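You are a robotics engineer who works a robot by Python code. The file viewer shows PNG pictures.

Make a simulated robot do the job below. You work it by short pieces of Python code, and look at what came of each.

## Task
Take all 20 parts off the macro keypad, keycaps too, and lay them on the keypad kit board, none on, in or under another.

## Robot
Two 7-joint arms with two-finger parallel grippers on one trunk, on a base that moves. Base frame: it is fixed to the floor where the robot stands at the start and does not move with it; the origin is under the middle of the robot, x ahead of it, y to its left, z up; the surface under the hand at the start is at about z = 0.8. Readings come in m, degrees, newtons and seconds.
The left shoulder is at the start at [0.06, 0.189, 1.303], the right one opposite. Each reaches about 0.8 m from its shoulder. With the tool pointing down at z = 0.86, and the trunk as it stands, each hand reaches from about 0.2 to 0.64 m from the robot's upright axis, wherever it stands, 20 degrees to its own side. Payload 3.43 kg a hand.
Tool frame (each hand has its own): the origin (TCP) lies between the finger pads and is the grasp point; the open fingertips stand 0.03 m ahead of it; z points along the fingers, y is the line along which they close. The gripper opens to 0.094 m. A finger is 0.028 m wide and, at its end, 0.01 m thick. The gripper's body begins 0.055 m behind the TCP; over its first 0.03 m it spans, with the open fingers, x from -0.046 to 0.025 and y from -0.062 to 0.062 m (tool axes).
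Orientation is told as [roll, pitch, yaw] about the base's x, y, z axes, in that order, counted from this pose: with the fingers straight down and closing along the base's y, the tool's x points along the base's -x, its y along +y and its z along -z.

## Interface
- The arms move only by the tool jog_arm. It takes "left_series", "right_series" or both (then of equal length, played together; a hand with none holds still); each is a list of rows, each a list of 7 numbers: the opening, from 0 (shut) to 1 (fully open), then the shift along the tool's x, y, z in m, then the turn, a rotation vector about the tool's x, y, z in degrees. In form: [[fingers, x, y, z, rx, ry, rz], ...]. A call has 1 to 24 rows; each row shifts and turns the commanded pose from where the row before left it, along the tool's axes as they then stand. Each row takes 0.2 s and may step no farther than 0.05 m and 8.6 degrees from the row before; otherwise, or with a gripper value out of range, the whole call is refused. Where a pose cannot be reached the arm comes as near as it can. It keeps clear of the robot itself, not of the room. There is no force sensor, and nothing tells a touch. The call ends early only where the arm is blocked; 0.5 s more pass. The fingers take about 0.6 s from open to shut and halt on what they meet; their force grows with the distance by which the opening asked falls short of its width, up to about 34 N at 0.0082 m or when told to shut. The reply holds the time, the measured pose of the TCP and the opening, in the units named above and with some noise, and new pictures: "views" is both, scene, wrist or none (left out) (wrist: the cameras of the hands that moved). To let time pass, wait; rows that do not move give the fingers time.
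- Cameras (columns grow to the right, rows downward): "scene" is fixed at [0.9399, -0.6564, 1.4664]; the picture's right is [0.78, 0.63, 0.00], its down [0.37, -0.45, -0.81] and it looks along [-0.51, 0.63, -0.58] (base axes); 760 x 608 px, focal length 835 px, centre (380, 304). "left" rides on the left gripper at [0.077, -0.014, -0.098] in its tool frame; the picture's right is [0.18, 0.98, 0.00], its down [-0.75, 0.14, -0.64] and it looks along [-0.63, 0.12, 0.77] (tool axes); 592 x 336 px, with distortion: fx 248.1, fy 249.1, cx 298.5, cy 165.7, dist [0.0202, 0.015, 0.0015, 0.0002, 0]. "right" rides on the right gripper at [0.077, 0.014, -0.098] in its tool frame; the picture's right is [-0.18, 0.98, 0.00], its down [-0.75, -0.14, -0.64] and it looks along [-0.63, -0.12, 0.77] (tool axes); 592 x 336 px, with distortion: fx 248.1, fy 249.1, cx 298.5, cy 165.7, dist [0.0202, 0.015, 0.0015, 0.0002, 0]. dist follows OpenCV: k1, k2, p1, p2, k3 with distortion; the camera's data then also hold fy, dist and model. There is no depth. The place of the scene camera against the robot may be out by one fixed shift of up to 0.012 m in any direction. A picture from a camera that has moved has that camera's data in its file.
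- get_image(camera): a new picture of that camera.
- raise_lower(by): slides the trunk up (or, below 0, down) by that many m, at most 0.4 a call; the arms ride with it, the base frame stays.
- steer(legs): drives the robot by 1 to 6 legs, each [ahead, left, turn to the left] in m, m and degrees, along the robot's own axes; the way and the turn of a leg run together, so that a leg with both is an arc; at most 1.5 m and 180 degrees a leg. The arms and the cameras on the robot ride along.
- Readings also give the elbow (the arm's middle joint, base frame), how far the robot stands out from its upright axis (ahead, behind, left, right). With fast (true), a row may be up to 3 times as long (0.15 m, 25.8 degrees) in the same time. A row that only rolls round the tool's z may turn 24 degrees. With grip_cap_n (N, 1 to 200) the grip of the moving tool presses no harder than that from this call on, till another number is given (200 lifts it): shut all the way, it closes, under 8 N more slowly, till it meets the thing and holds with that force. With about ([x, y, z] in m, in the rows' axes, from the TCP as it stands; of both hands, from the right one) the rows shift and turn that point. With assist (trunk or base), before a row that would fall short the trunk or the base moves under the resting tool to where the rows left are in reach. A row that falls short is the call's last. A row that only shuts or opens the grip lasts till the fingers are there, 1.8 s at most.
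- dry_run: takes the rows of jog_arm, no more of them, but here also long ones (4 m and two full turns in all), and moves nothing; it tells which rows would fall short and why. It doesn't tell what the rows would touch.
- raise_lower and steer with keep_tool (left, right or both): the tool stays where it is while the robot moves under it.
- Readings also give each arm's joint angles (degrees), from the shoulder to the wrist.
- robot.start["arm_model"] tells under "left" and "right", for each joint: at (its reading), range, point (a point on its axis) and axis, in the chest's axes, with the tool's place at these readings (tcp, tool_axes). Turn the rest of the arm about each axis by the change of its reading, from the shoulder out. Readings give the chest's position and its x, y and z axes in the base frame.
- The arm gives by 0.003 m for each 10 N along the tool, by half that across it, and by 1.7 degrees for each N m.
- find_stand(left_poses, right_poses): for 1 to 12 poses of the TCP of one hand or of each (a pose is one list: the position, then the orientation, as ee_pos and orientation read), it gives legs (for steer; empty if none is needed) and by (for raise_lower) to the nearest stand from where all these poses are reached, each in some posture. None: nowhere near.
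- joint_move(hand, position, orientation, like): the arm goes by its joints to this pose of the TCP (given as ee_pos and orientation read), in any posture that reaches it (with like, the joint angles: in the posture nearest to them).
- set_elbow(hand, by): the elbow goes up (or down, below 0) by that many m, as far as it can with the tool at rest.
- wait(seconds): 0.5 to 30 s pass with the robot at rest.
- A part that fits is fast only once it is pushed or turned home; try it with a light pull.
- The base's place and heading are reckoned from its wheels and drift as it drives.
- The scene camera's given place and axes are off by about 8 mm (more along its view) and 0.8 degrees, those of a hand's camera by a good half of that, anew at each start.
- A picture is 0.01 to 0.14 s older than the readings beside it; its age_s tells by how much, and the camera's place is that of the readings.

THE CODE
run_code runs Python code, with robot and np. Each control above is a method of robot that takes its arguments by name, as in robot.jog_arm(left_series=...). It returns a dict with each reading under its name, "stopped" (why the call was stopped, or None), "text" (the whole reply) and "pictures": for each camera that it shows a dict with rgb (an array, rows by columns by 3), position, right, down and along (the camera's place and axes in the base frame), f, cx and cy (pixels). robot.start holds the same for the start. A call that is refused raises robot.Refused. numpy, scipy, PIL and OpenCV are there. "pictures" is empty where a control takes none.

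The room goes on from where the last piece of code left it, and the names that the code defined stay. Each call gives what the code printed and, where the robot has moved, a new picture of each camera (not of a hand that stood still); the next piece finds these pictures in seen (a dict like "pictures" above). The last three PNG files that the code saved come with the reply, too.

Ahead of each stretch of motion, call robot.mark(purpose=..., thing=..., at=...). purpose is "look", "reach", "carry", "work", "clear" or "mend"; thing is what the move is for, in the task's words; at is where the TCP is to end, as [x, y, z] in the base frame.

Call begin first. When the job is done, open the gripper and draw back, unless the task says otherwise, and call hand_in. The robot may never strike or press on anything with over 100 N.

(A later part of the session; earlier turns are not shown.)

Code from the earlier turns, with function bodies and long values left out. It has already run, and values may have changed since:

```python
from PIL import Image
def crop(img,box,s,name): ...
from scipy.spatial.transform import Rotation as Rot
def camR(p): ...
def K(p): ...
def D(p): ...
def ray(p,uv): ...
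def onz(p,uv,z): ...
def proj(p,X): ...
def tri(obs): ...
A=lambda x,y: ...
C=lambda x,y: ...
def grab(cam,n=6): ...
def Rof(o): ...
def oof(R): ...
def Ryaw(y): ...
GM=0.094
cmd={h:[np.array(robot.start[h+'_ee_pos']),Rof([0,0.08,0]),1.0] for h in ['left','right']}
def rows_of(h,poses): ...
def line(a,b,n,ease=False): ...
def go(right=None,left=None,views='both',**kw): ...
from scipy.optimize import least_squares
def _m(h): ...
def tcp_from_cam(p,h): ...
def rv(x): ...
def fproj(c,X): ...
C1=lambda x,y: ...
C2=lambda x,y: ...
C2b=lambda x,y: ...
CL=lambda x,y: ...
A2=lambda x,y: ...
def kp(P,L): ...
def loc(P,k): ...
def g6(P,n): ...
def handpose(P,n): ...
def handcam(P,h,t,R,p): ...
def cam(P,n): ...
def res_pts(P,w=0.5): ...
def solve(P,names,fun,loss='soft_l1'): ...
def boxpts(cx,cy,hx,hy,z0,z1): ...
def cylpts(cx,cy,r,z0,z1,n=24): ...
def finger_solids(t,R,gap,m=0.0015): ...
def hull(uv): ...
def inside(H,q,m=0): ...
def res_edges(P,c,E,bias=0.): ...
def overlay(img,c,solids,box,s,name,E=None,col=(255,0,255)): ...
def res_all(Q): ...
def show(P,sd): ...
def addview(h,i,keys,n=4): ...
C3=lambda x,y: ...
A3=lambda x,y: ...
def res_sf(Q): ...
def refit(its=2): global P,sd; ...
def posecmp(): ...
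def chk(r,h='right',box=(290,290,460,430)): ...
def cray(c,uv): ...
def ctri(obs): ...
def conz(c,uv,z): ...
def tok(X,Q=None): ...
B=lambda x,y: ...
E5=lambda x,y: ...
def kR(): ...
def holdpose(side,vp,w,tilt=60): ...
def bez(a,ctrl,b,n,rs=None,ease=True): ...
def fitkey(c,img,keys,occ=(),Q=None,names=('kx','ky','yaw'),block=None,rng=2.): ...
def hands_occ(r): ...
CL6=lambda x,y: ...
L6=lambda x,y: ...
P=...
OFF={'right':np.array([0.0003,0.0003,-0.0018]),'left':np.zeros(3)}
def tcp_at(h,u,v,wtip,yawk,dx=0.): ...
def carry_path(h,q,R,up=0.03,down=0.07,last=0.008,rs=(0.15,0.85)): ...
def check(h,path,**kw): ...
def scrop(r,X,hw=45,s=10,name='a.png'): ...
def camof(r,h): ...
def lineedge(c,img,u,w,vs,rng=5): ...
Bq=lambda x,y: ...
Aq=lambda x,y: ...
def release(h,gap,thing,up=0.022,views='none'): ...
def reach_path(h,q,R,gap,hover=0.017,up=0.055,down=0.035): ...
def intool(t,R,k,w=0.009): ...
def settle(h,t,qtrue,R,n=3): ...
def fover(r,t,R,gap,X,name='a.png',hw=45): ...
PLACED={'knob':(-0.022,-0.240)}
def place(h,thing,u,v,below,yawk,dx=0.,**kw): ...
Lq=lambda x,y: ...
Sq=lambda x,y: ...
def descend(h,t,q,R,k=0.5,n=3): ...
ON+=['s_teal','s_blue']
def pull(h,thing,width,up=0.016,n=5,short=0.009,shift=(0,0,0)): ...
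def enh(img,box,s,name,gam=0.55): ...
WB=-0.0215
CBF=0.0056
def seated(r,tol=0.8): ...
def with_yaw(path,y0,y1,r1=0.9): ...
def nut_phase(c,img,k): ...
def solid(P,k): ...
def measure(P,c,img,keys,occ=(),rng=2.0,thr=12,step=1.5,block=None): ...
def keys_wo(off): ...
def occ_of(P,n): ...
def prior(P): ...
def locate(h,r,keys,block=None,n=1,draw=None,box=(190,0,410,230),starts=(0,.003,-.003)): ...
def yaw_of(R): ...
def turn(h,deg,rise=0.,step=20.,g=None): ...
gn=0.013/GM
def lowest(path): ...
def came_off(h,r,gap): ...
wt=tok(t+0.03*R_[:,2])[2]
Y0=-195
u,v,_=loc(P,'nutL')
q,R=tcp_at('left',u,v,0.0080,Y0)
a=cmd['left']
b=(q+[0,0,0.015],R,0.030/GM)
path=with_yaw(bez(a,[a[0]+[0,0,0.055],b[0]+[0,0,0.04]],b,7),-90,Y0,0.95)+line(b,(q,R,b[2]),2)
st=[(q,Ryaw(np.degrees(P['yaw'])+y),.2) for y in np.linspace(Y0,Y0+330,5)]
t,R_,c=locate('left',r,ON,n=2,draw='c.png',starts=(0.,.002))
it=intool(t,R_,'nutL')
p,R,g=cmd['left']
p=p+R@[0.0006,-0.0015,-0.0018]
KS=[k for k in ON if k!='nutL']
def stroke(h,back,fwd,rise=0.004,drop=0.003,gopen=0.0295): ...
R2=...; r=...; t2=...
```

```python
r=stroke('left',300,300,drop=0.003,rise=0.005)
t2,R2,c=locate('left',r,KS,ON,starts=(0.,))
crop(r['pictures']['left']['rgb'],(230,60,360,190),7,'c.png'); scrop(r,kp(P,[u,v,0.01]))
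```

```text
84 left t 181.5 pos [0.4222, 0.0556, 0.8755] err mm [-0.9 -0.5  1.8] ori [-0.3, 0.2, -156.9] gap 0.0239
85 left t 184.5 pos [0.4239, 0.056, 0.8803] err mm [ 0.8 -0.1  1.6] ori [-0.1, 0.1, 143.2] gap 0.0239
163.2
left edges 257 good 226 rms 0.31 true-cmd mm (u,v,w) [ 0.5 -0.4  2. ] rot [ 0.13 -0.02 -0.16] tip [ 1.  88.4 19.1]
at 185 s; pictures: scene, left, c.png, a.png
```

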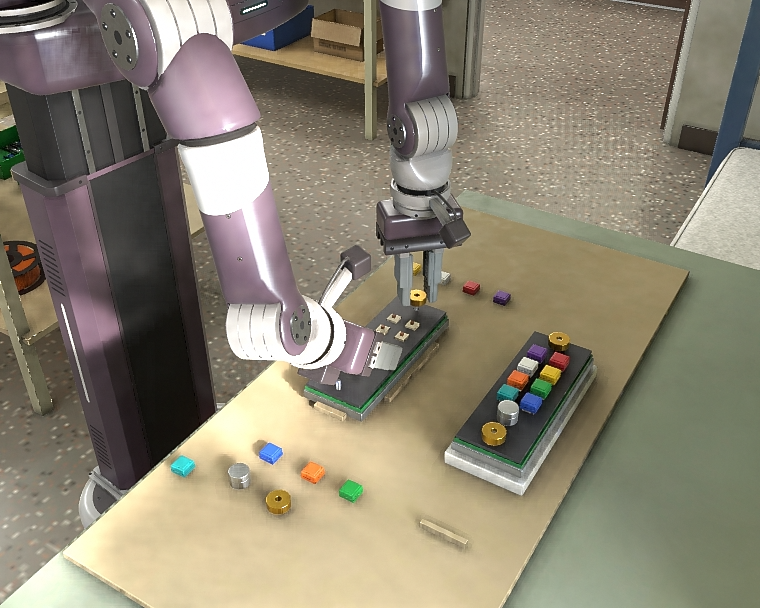

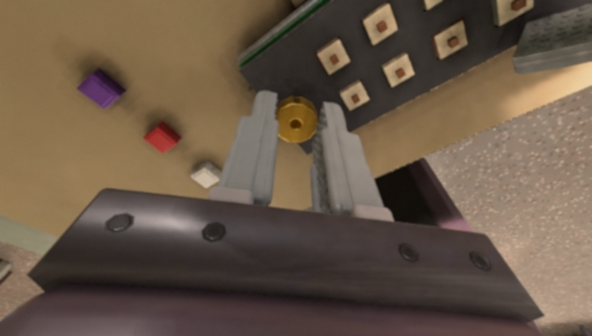

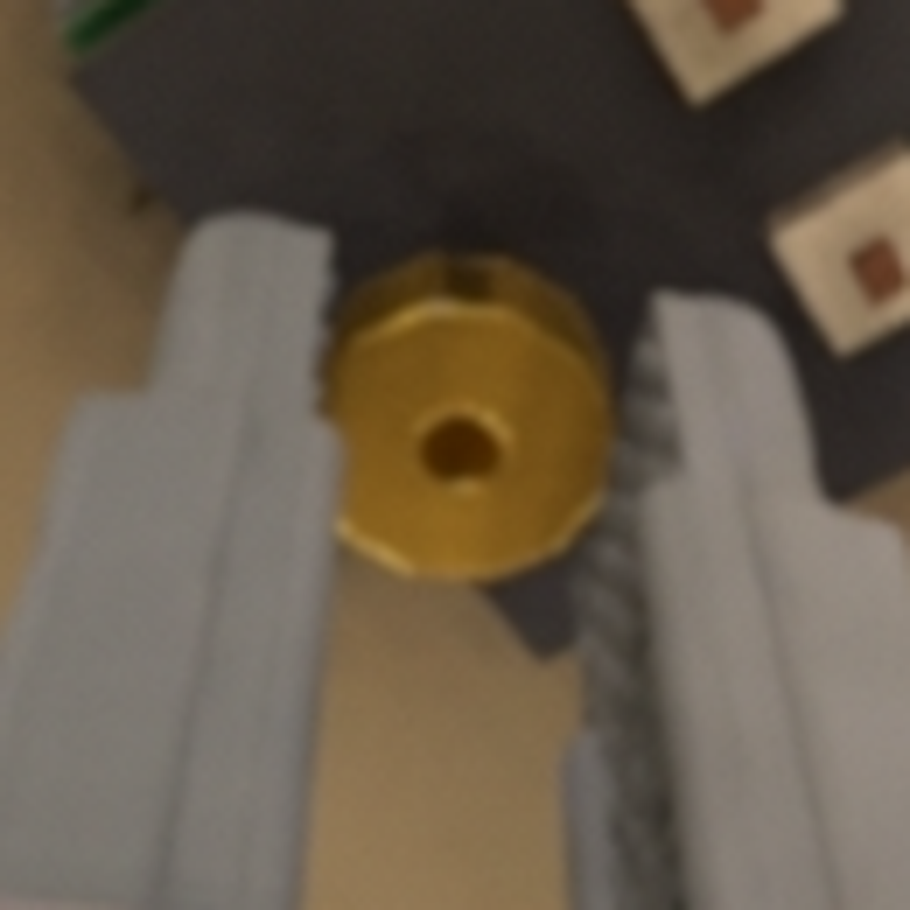

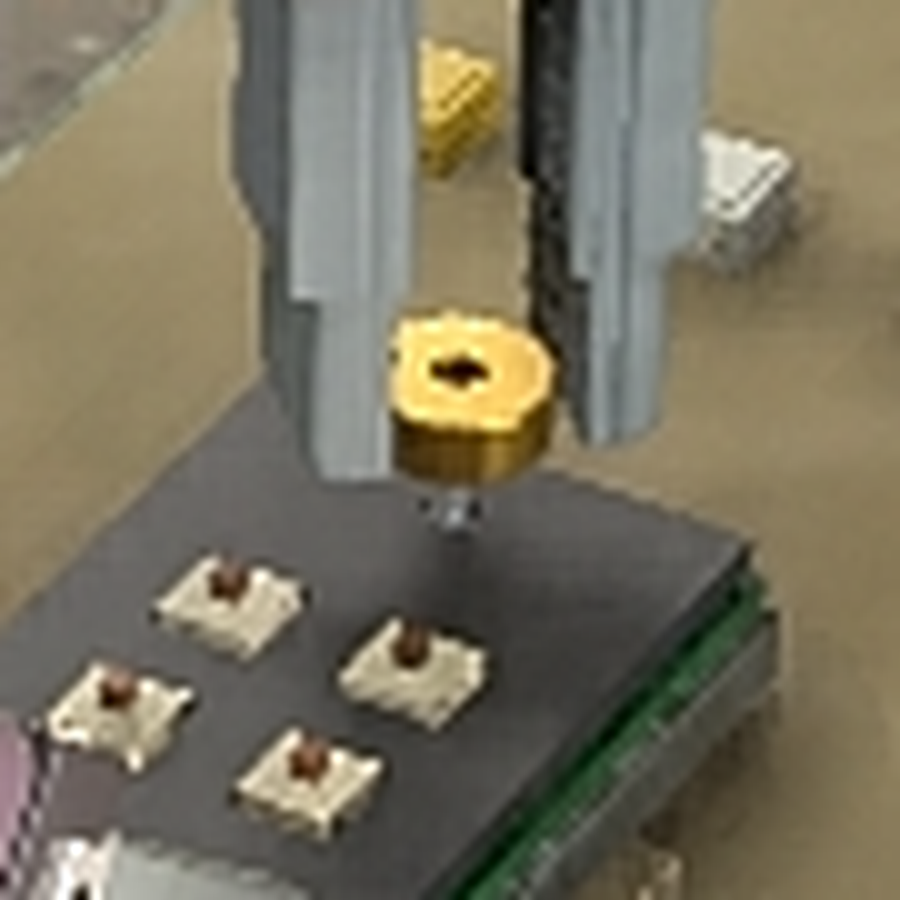

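```python
ON.remove('nutL'); OFF['left']=np.array([-0.0002,0.0002,-0.0012])
q,R=tcp_at('left',0.028,0.250,WB+0.0056,0)
a0=cmd['left']; a=(a0[0]+[0,0,0.013],a0[1],a0[2]); b=(q+[0,0,0.008],R,a[2]); y0=yaw_of(a[1])-np.degrees(P['yaw']); print(y0)
path=line(a0,a,2)+with_yaw(bez(a,[a[0]+[0,0,0.025],q+[0,0,0.06]],b,9),y0,0,1.0)+line(b,(q,R,a[2]),2); check('left',path)
print(lowest(path)[:,:3])
robot.mark(purpose='carry',thing='left thumb nut to the keypad kit board',at=q.tolist())
r=go(left=path,fast=True); PLACED['nutL']=(0.028,0.250); print(tcp_from_cam(r['pictures']['left'],'left')[0]-q)
crop(r['pictures']['left']['rgb'],(230,60,360,190),7,'c.png'); scrop(r,kp(P,[0,0.07,0]),50,9)
crop(grab('right',4)[0]['rgb'],(200,0,400,230),5,'b.png')
```

```text
134.99999999999997
[[ -5. 103.  24.]
 [ -5. 103.  30.]
 [  1. 113.  39.]
 [  8. 131.  42.]
 [ 15. 152.  42.]
 [ 23. 176.  40.]
 [ 30. 199.  35.]
 [ 36. 219.  28.]
 [ 40. 235.  17.]
 [ 42. 244.   4.]
 [ 42. 244.  -9.]
 [ 42. 244. -13.]
 [ 42. 244. -17.]]
86 left t 187.4 pos [0.4266, 0.2195, 0.8469] err mm [-1.2 -0.3  2.4] ori [-0.1, -0.4, 8.1] gap 0.0239
[-0.00019003  0.00023233  0.0019598 ]
at 187 s; pictures: scene, left, c.png, a.png, b.png
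```

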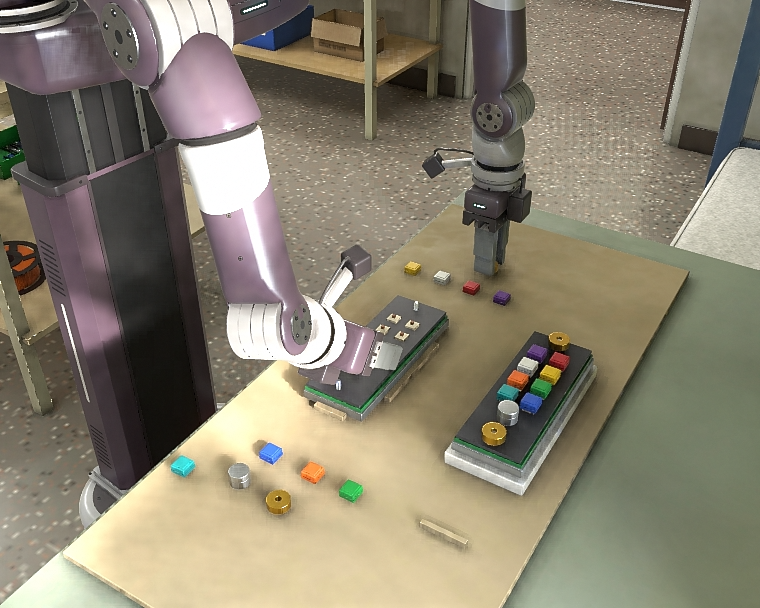

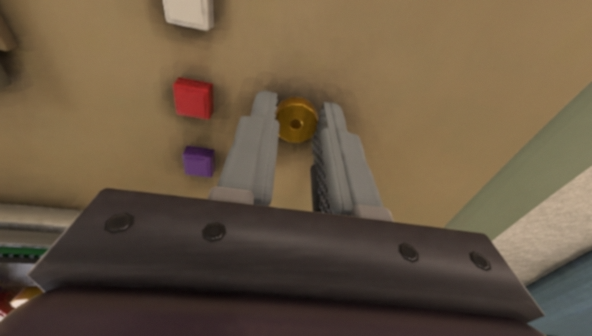

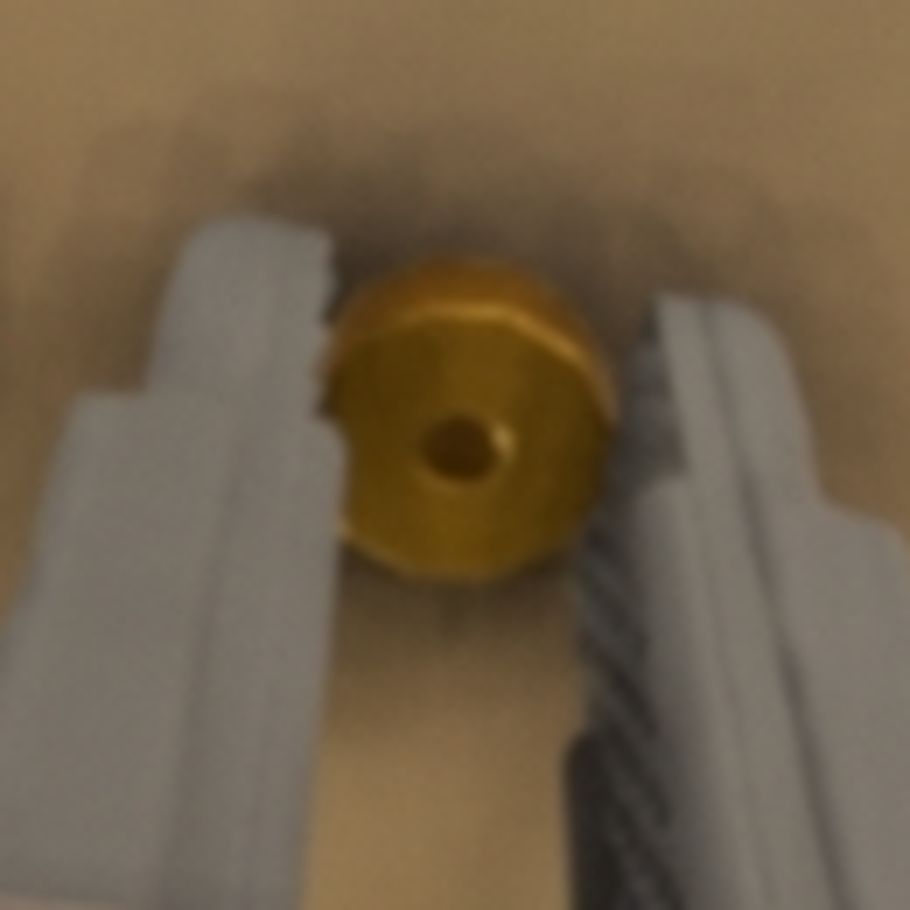

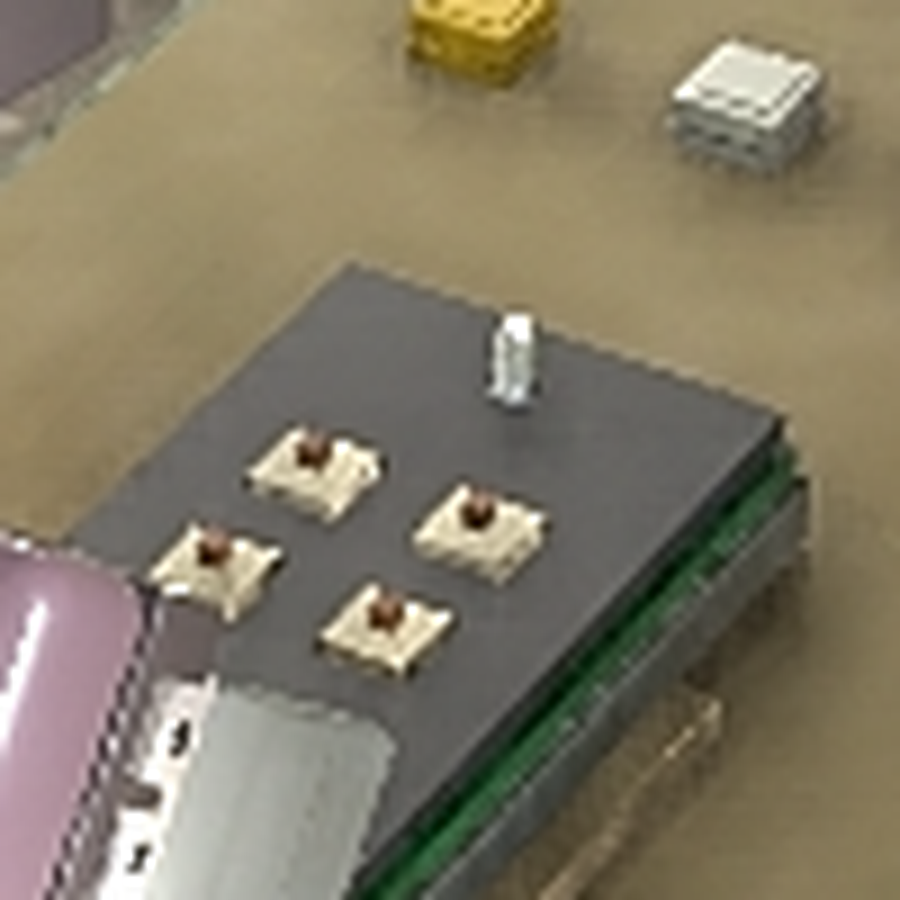

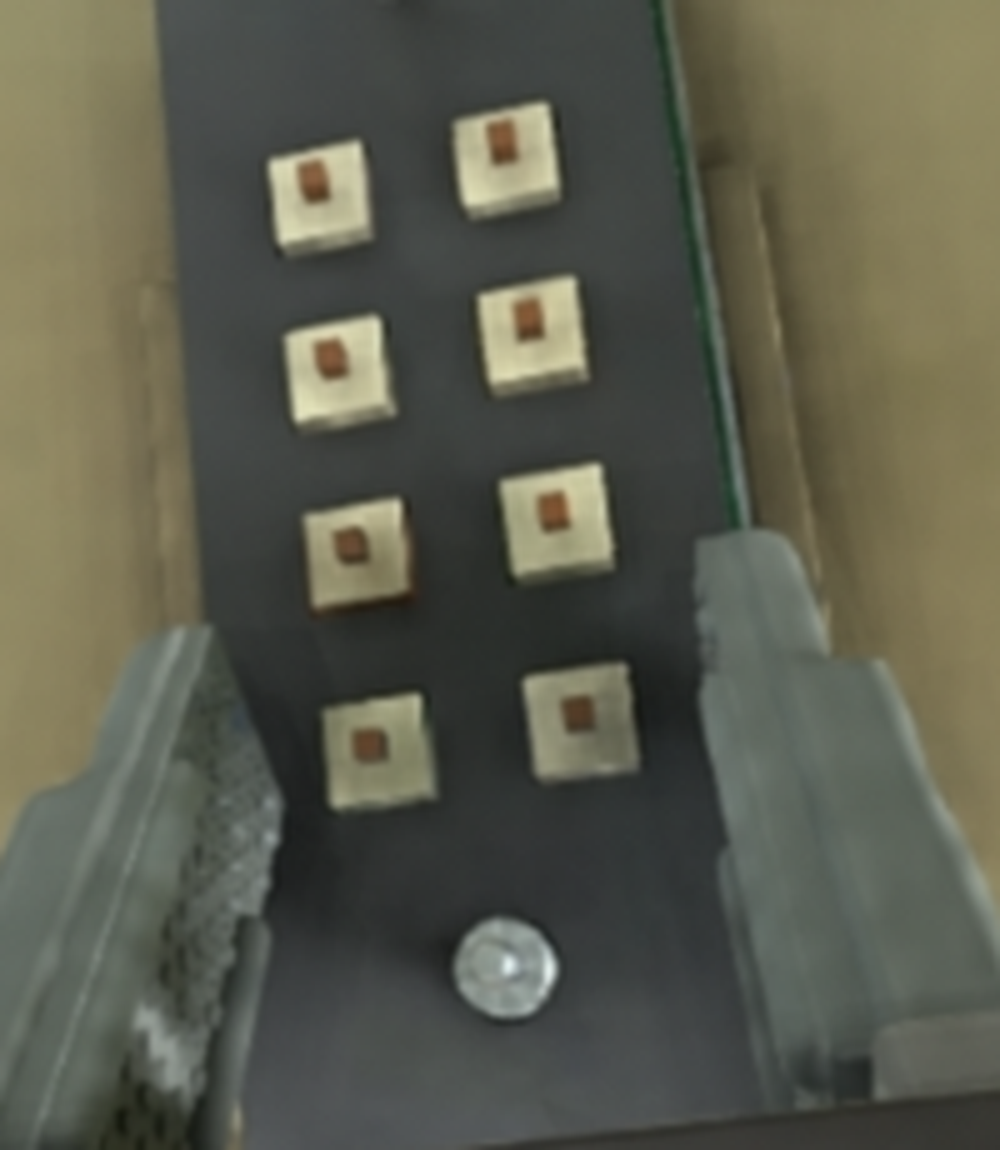

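```python
ps,r=grab('scene',6); Image.fromarray(ps['rgb']).resize((1520,1216),Image.LANCZOS).save('s.png')
pl,_=grab('left',3); Image.fromarray(pl['rgb']).resize((1184,672),Image.LANCZOS).save('l.png')
pr,_=grab('right',3); Image.fromarray(pr['rgb']).resize((1184,672),Image.LANCZOS).save('r.png')
print(r['text'])
```

```text
taken
at 187 s; pictures: s.png, l.png, r.png
```

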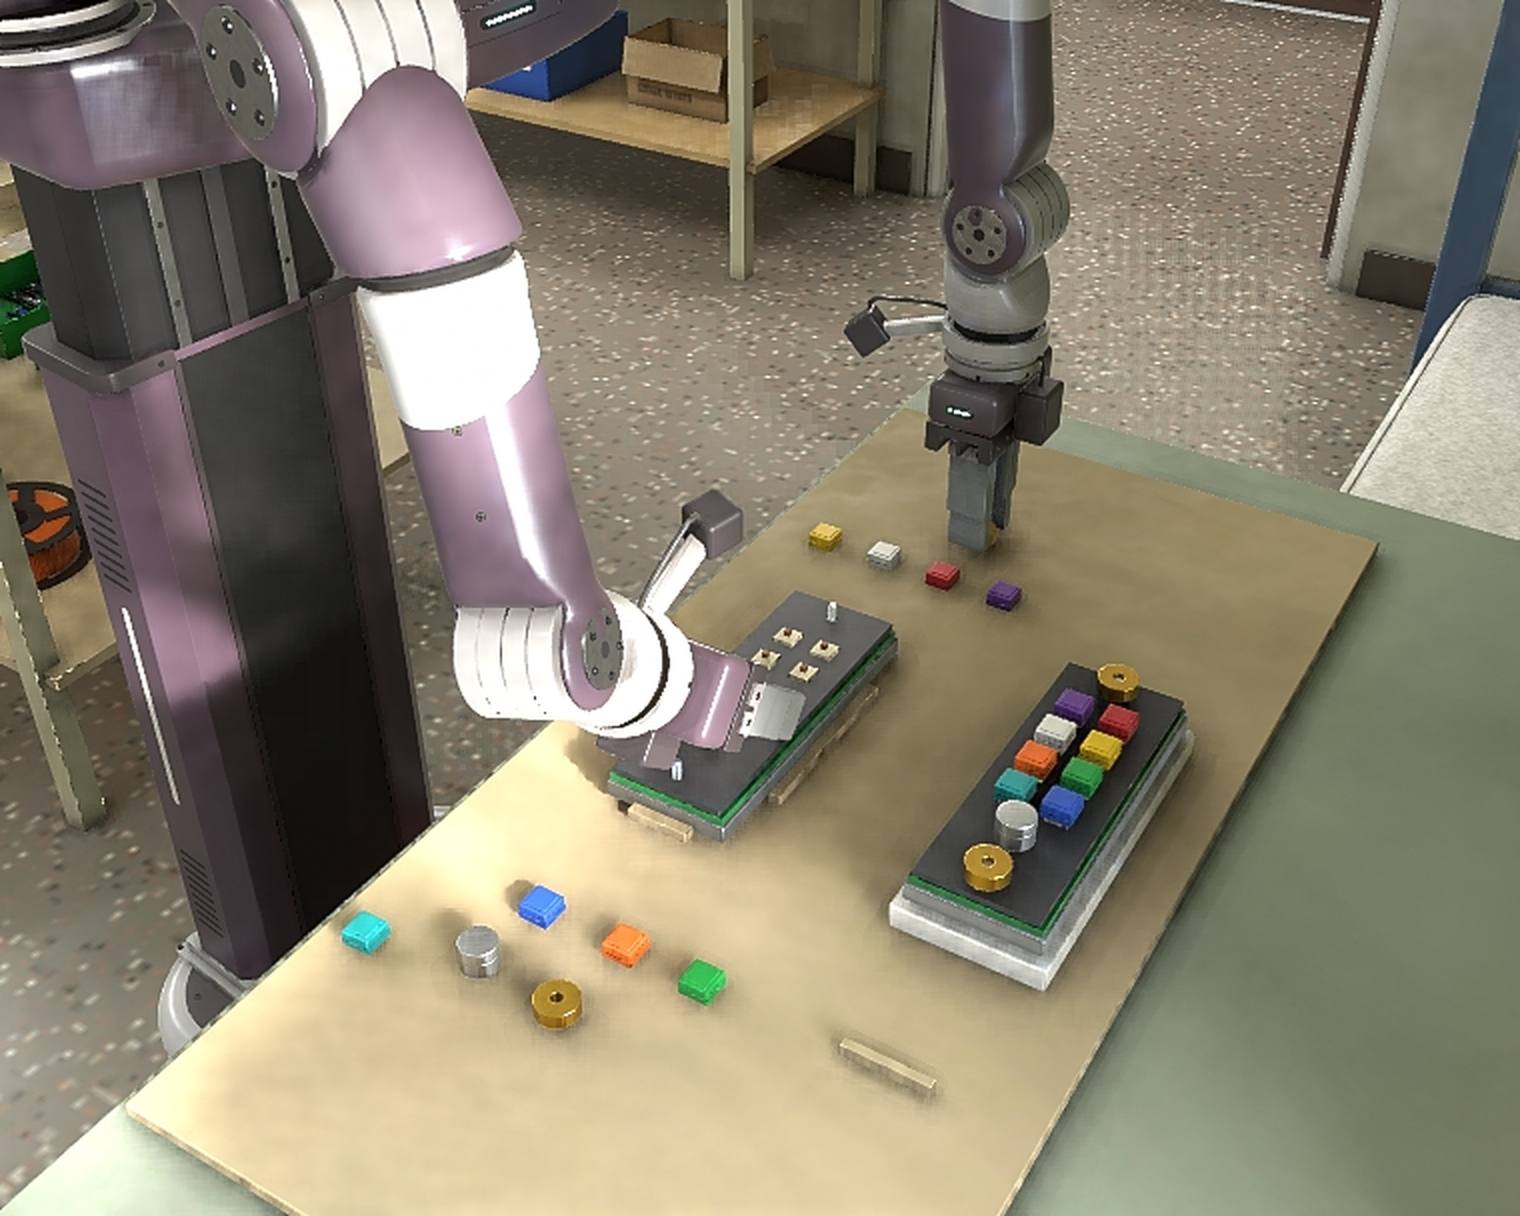

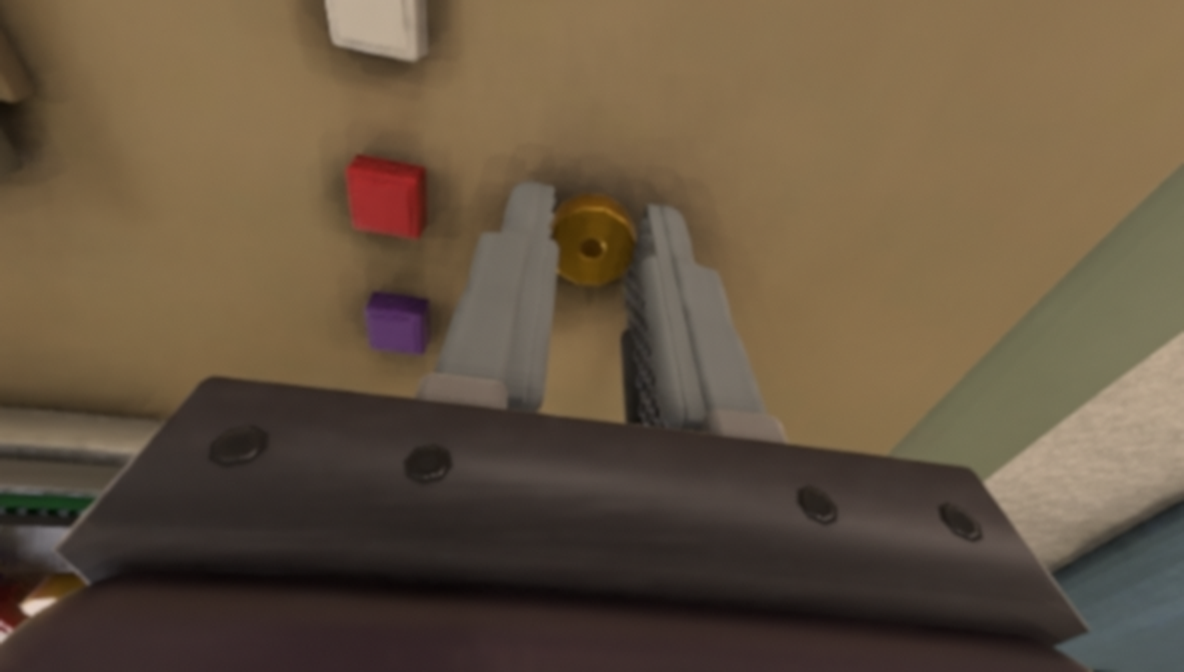

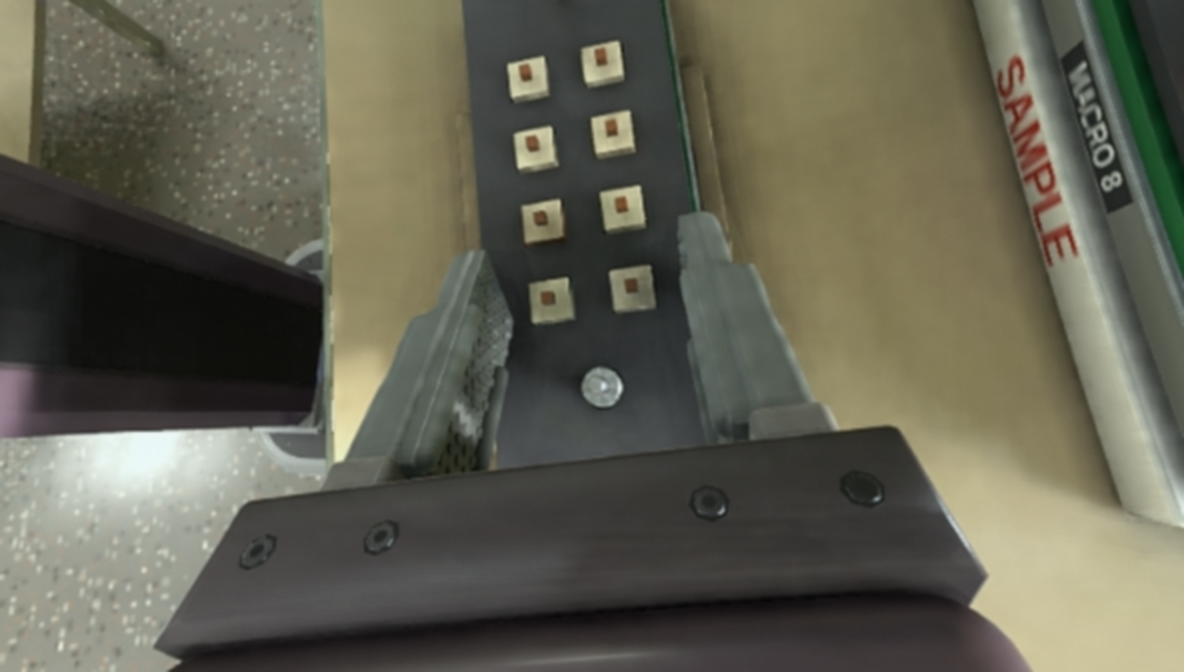

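```python
r=release('left',0.030,'left thumb nut')
q,R=tcp_at('left',0,0,-0.002,-90)
pathL=reach_path('left',q,R,0.086,hover=0.022,up=0.045,down=0.04)
a=cmd['right']; pr_,Rr=holdpose(-1,-0.068,0.050,49); b=(pr_+OFF['right'],Rr,a[2])
pathR=bez(a,[a[0]+[0,0,0.03]],b,6)
check('left',pathL); check('right',pathR)
print(len(pathL)); print(lowest(pathL)); print(lowest(pathR))
robot.mark(purpose='reach',thing='plate',at=q.tolist())
r=go(left=pathL,right=pathR)
print(r['left_joints'] if 'left_joints' in r else r['text'])
t,Rm,c=locate('left',r,ON,n=4,draw='a.png',box=(150,0,450,230),starts=(0.,))
print('tcp in keypad',(tok(t)*1e3).round(1),'yaw',yaw_of(Rm)-np.degrees(P['yaw']))
```

```text
87 left t 188.8 pos [0.4257, 0.22, 0.8672] err mm [-2.1  0.2  0.7] ori [-0.1, -0.5, 8.1] gap 0.0297
13
[[ 39. 226.  16. -49. 255. 144.]
 [ 34. 209.  24. -49. 252. 152.]
 [ 28. 188.  31. -47. 243. 159.]
 [ 21. 163.  36. -45. 230. 164.]
 [ 13. 138.  40. -42. 214. 168.]
 [  5. 111.  43. -38. 196. 171.]
 [ -3.  85.  44. -33. 176. 172.]
 [-12.  60.  44. -27. 155. 172.]
 [-20.  37.  43. -20. 135. 171.]
 [-28.  18.  40. -13. 115. 168.]
 [-35.   4.  36.  -5.  98. 164.]
 [-40.  -7.  29.   1.  84. 157.]
 [-43. -14.  19.  -0.  77. 147.]]
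[[ -27.  -31.    1.    1.  -68.  154.]
 [ -27.  -34.   13.    1.  -71.  165.]
 [ -27.  -42.   25.    1.  -79.  177.]
 [ -27.  -52.   35.    1.  -89.  187.]
 [ -27.  -61.   42.    1.  -98.  195.]
 [ -27.  -68.   46.    1. -105.  199.]]
88 right t 191.9 pos [0.4453, -0.1132, 0.9104] err mm [-1.5 -0.7  2. ] ori [-0.1, 49.2, -82.1] gap 0.0551
88 left t 191.9 pos [0.4332, -0.0326, 0.8822] err mm [-1.5 -1.   1.8] ori [0.2, 0.0, -81.9] gap 0.0857
time_s: 191.9
left_ee_pos: [0.4332, -0.0326, 0.8822]
left_orientation: [0.2, 0.0, -81.9]
left_finger_gap: 0.0857
left_joint angles: [-30.7, 63.7, 30.5, 63.9, -0.4, 21.6, -50.7]
left_elbow: [0.3152, 0.04, 1.326]
right_ee_pos: [0.4453, -0.1132, 0.9104]
right_orientation: [-0.1, 49.2, -82.1]
right_finger_gap: 0.0551
right_joint angles: [10.8, 75.7, 16.4, 73.5, 60.9, 55.0, 16.6]
right_elbow: [0.3655, -0.2461, 1.2995]
left joints allow a turn about the tool's z of: [120.0, -220.0]
right joints allow a turn about the tool's z of: [150.0, -190.0]
trunk travel left (down, up): [-0.872, 0.118]
robot x, y, heading: [-0.0027, 0.0018, 0.0]
stands out: [0.517, 0.23, 0.277, 0.326]
chest position: [0.0025, -0.0014, 1.3015]
chest axes: [[1.0, 0.0, -0.0023], [0.0, 1.0, 0.001], [0.0023, -0.001, 1.0]]
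left edges 324 good 180 rms 0.6 true-cmd mm (u,v,w) [-1.5 -0.4  1.4] rot [ 0.07 -2.11  0.13] tip [-0.6 -0.3 20.2]
tcp in keypad [-1.7 -0.1 50.2] yaw -89.87019230376112
at 192 s; pictures: scene, right, left, a.png
```

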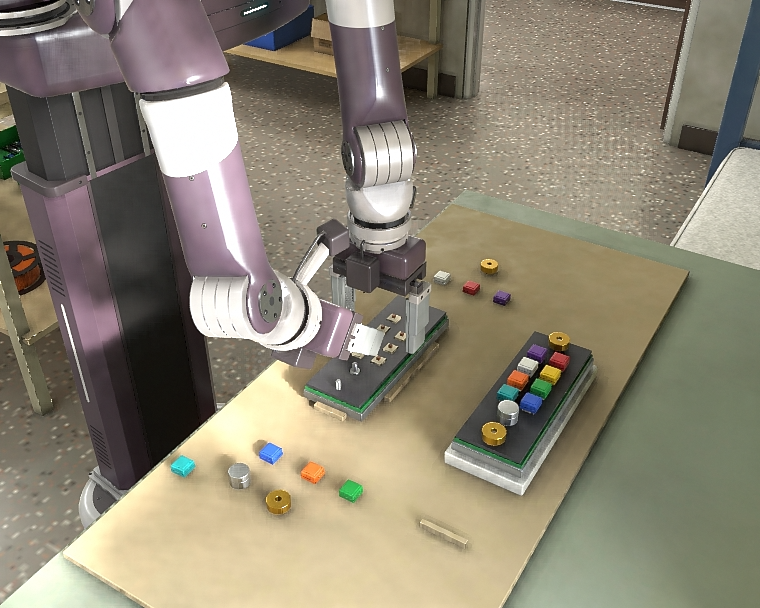

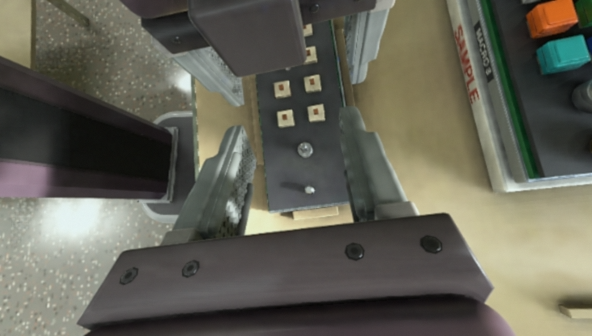

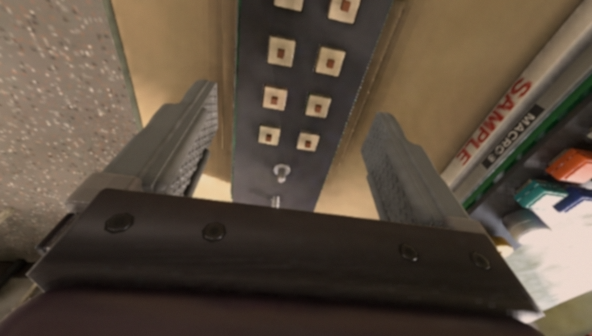

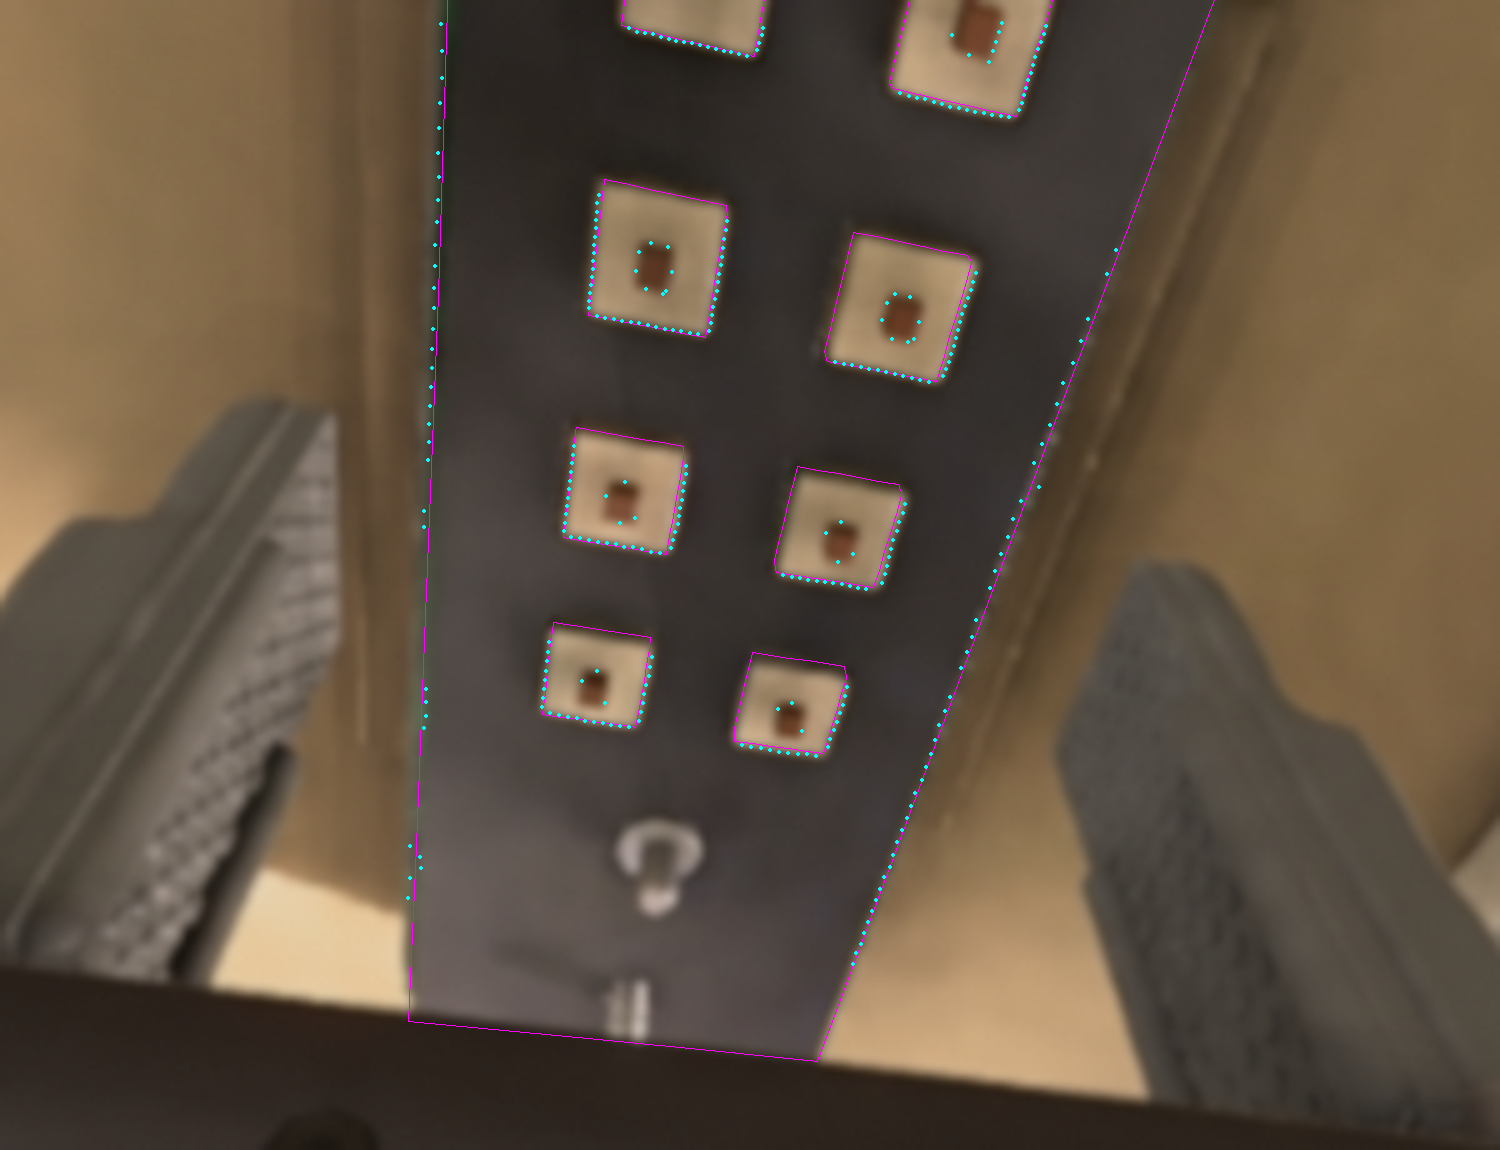

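```python
ps,_=grab('scene',8)
c0=cam(P,0)
uv=fproj(c0,kp(P,[0,0,0]))[0]; print(uv)
box=(290,280,470,440)
overlay(ps['rgb'],c0,[kp(P,solid(P,k)) for k in ON],box,7,'a.png',None)
crop(robot.start['pictures']['scene']['rgb'],box,7,'b.png')
t2,R2,c2=locate('right',r,ON,n=4,draw='c.png',box=(210,0,410,230),starts=(0.,))
```

```text
[379.85684096 346.09821586]
right edges 98 good 71 rms 0.5 true-cmd mm (u,v,w) [-0.5 -0.7  3.6] rot [ 0.18  0.09 -0.06] tip [  0.1 -59.5  60.7]
at 192 s; pictures: a.png, b.png, c.png
```

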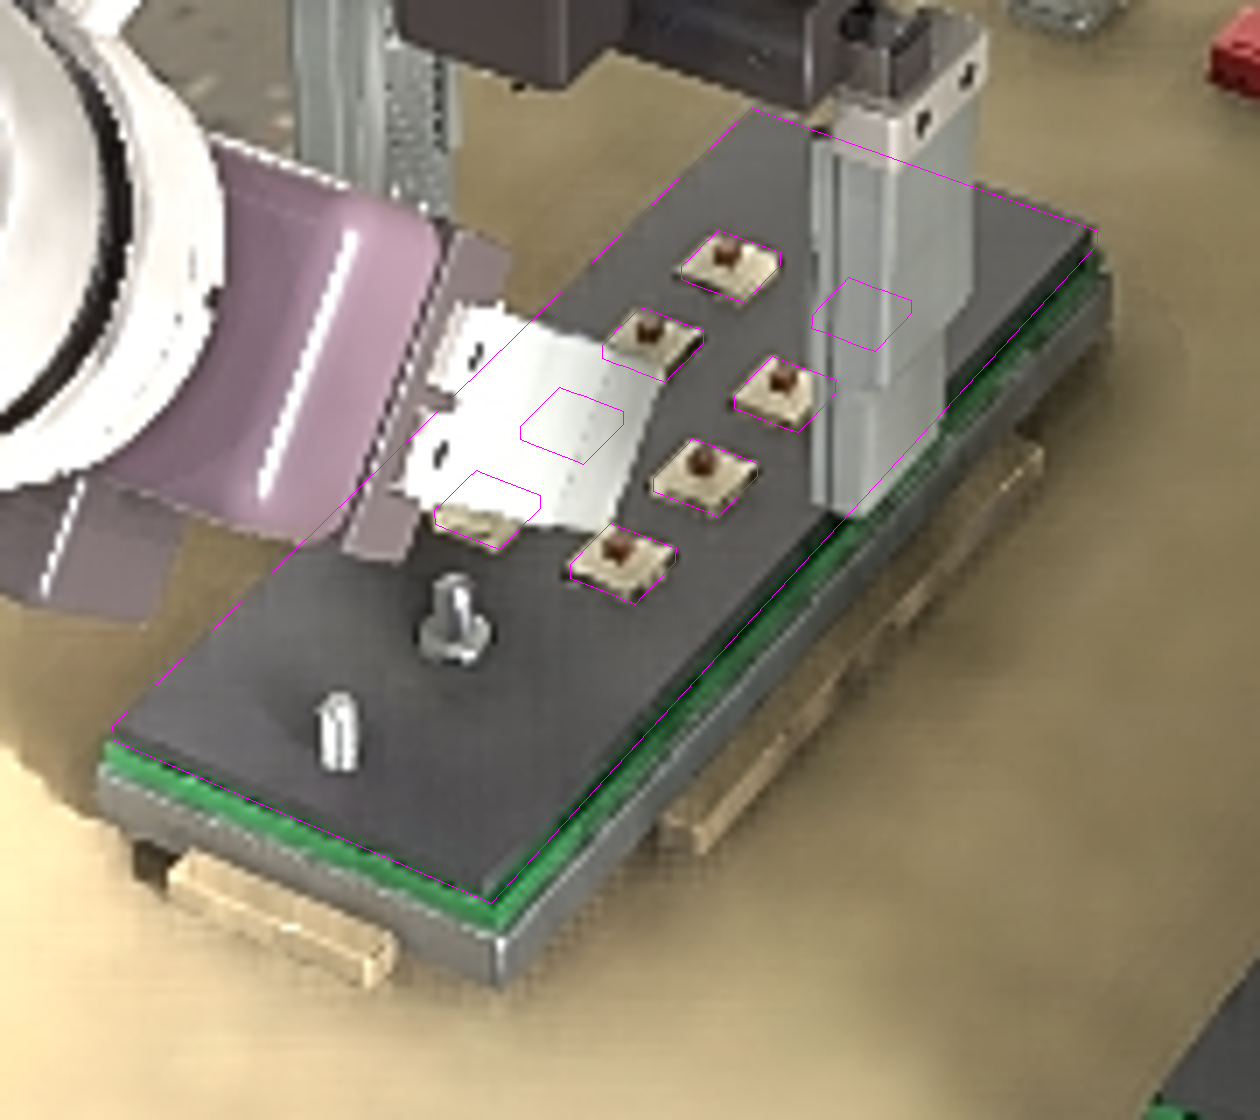

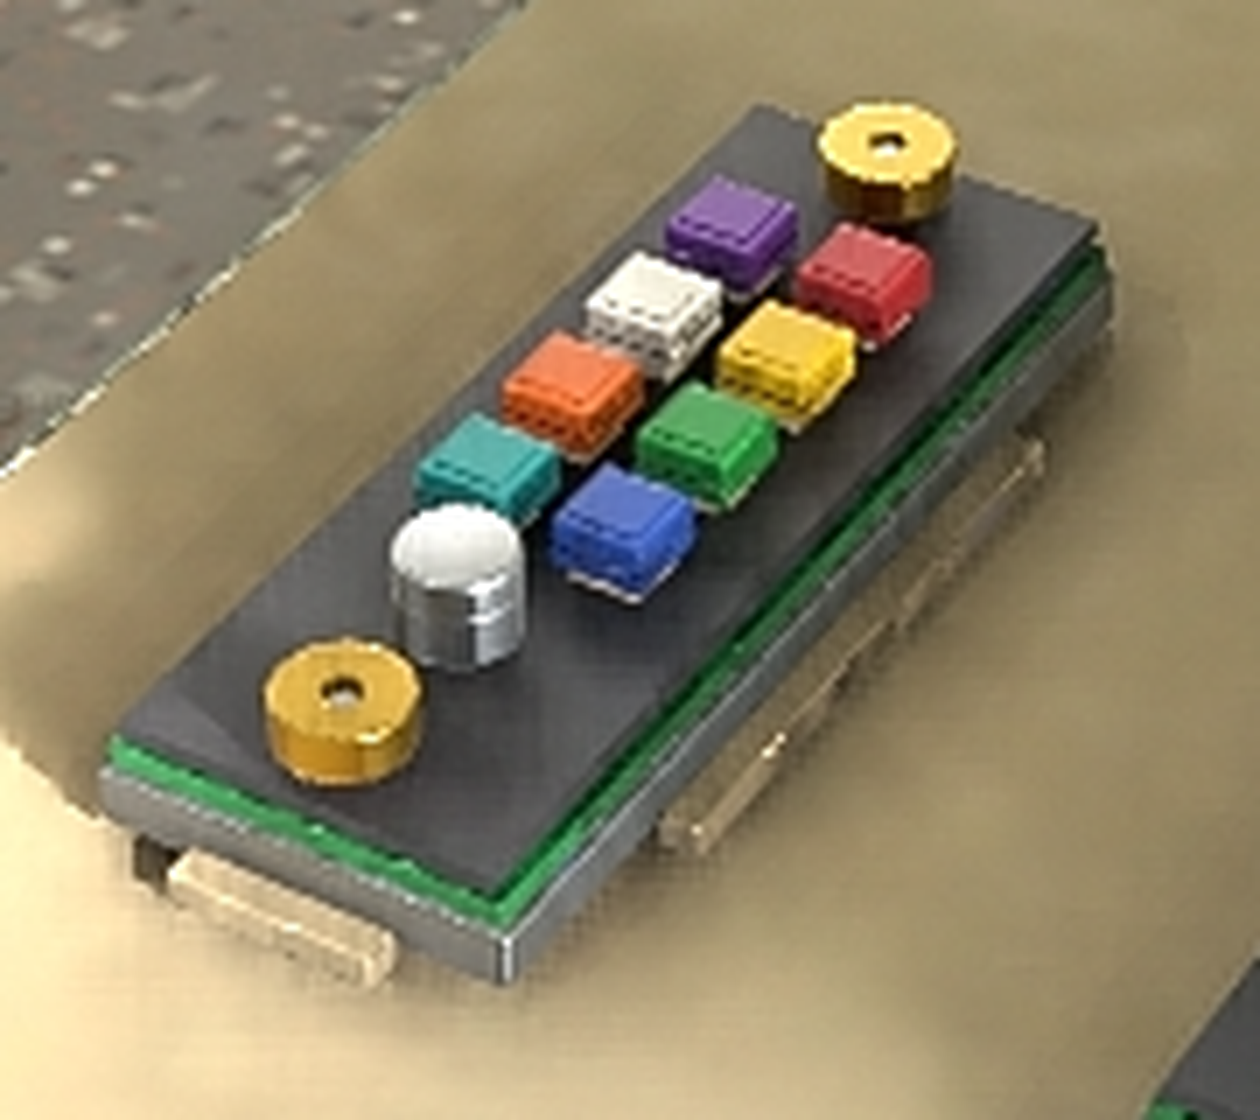

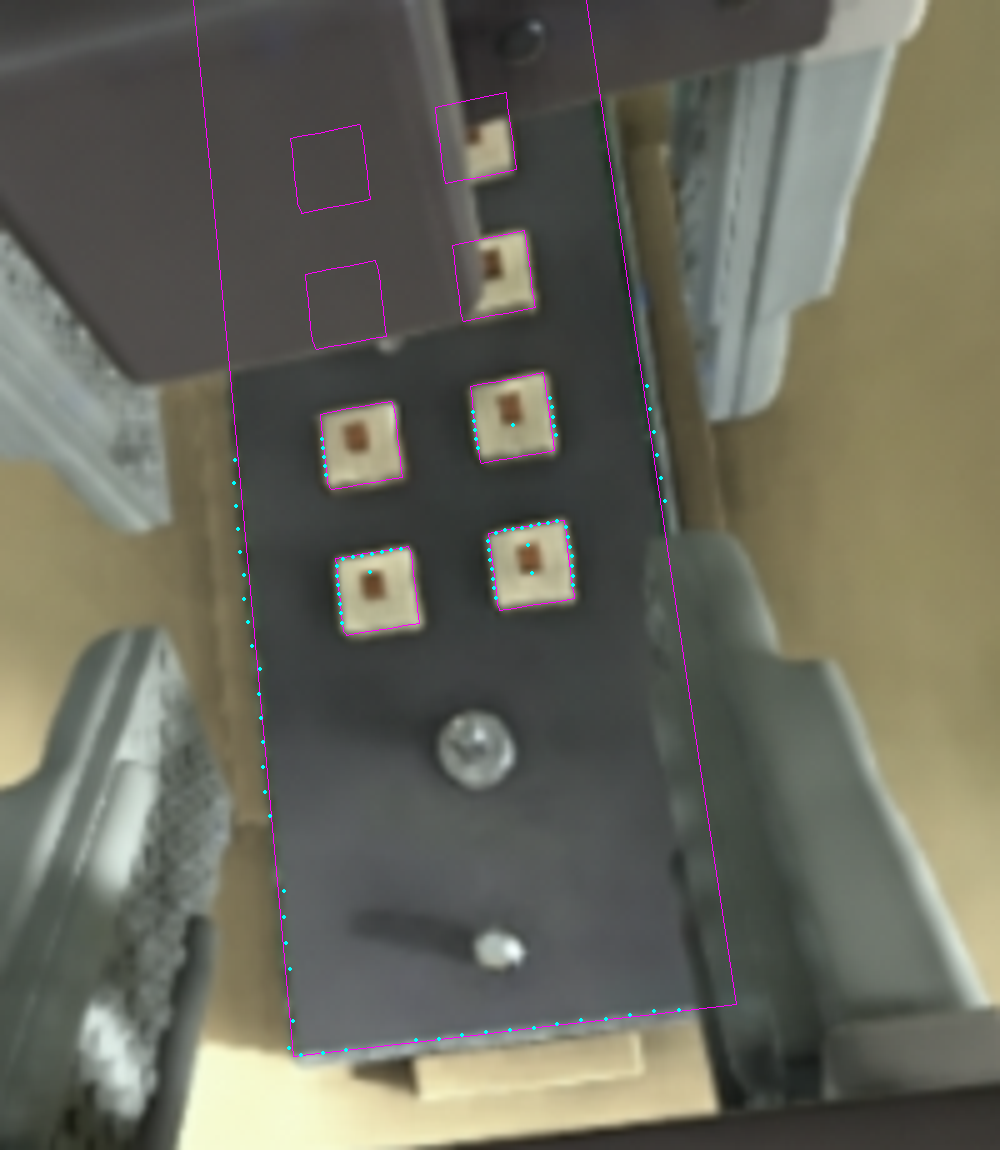

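```python
def locate2(h,r,keys,block=None,n=3,draw=None,box=(190,0,410,230),p=None,sc=5,rot=0.003):
    "hand pose against the keypad model; firm prior on the hand's turn"
    if p is None: p=grab(h,n)[0]
    t0=cmd[h][0]-OFF[h]; R0=Rot.from_matrix([tcp_from_cam(p,h)[1],cmd[h][1]]).mean().as_matrix()
    o='left' if h=='right' else 'right'; pose=lambda x:(t0+x[:3],rv(x[3:])@R0); x=np.zeros(6)
    rob=lambda e:np.sign(e)*1.5*np.sqrt(np.log1p((e/1.5)**2))
    for it in range(4):
        occ=finger_solids(*pose(x),r[h+'_finger_gap']); c=handcam(P,h,*pose(x),p)
        for S in finger_solids(np.array(r[o+'_ee_pos']),Rof(r[o+'_orientation']),r[o+'_finger_gap'],0.003):
            Z=(S-c['position'])@c['R'].T
            if (Z[:,2]>0.03).all() and (np.abs(Z[:,:2]/Z[:,2:])<2.2).all(): occ.append(S)
        E=measure(P,c,p['rgb'],keys,occ,rng=[3.5,2.5,1.5,1.5][it],block=block)
        x=least_squares(lambda x:np.r_[rob(res_edges(P,handcam(P,h,*pose(x),p),E,P['b'+h])/0.5)*0.5,x/([.002]*3+[rot]*3)],x,x_scale=1e-3).x
    e=res_edges(P,handcam(P,h,*pose(x),p),E,P['b'+h]); t,R=pose(x); c=handcam(P,h,t,R,p)
    print(h,'edges',len(E),'good',(np.abs(e)<0.5).sum(),'rms',e.std().round(2),'true-cmd mm (u,v,w)',(kR().T@(t-cmd[h][0])*1e3).round(1),'rot',np.degrees(Rot.from_matrix(R@cmd[h][1].T).as_rotvec()).round(2),'tip',(tok(t+0.03*R[:,2])*1e3).round(1))
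    if draw: overlay(p['rgb'],c,[kp(P,solid(P,k)) for k in keys],box,sc,draw,E)
    return t,R,c
SW=[k for k in ON if k.startswith('s_')]
t,Rm,c=locate2('left',r,SW,n=5,draw='a.png',box=(150,0,450,230))
t_,Rm_,c_=locate2('left',r,ON,n=5)
t2,R2,c2=locate2('right',r,['s_teal','s_blue','s_orange','s_green'],n=5)
# where does the right camera see the left fingers?
pr,_=grab('right',5)
overlay(pr['rgb'],c2,finger_solids(t,Rm,r['left_finger_gap']),(170,0,410,140),6,'b.png',None)
overlay(ps['rgb'],c0,finger_solids(t,Rm,r['left_finger_gap']),(320,260,450,380),9,'c.png',None)
```

```text
left edges 250 good 188 rms 0.42 true-cmd mm (u,v,w) [-0.  -0.5  1.6] rot [ 0.06 -0.09  0.03] tip [-0.1 -0.3 20.4]
left edges 315 good 194 rms 0.65 true-cmd mm (u,v,w) [ 0.  -0.4  1.9] rot [ 0.05 -0.26  0.17] tip [-0.  -0.2 20.7]
right edges 55 good 55 rms 0.18 true-cmd mm (u,v,w) [-0.6  0.   2.8] rot [ 0.1   0.06 -0.02] tip [  0.  -58.8  59.8]
at 192 s; pictures: a.png, b.png, c.png
```

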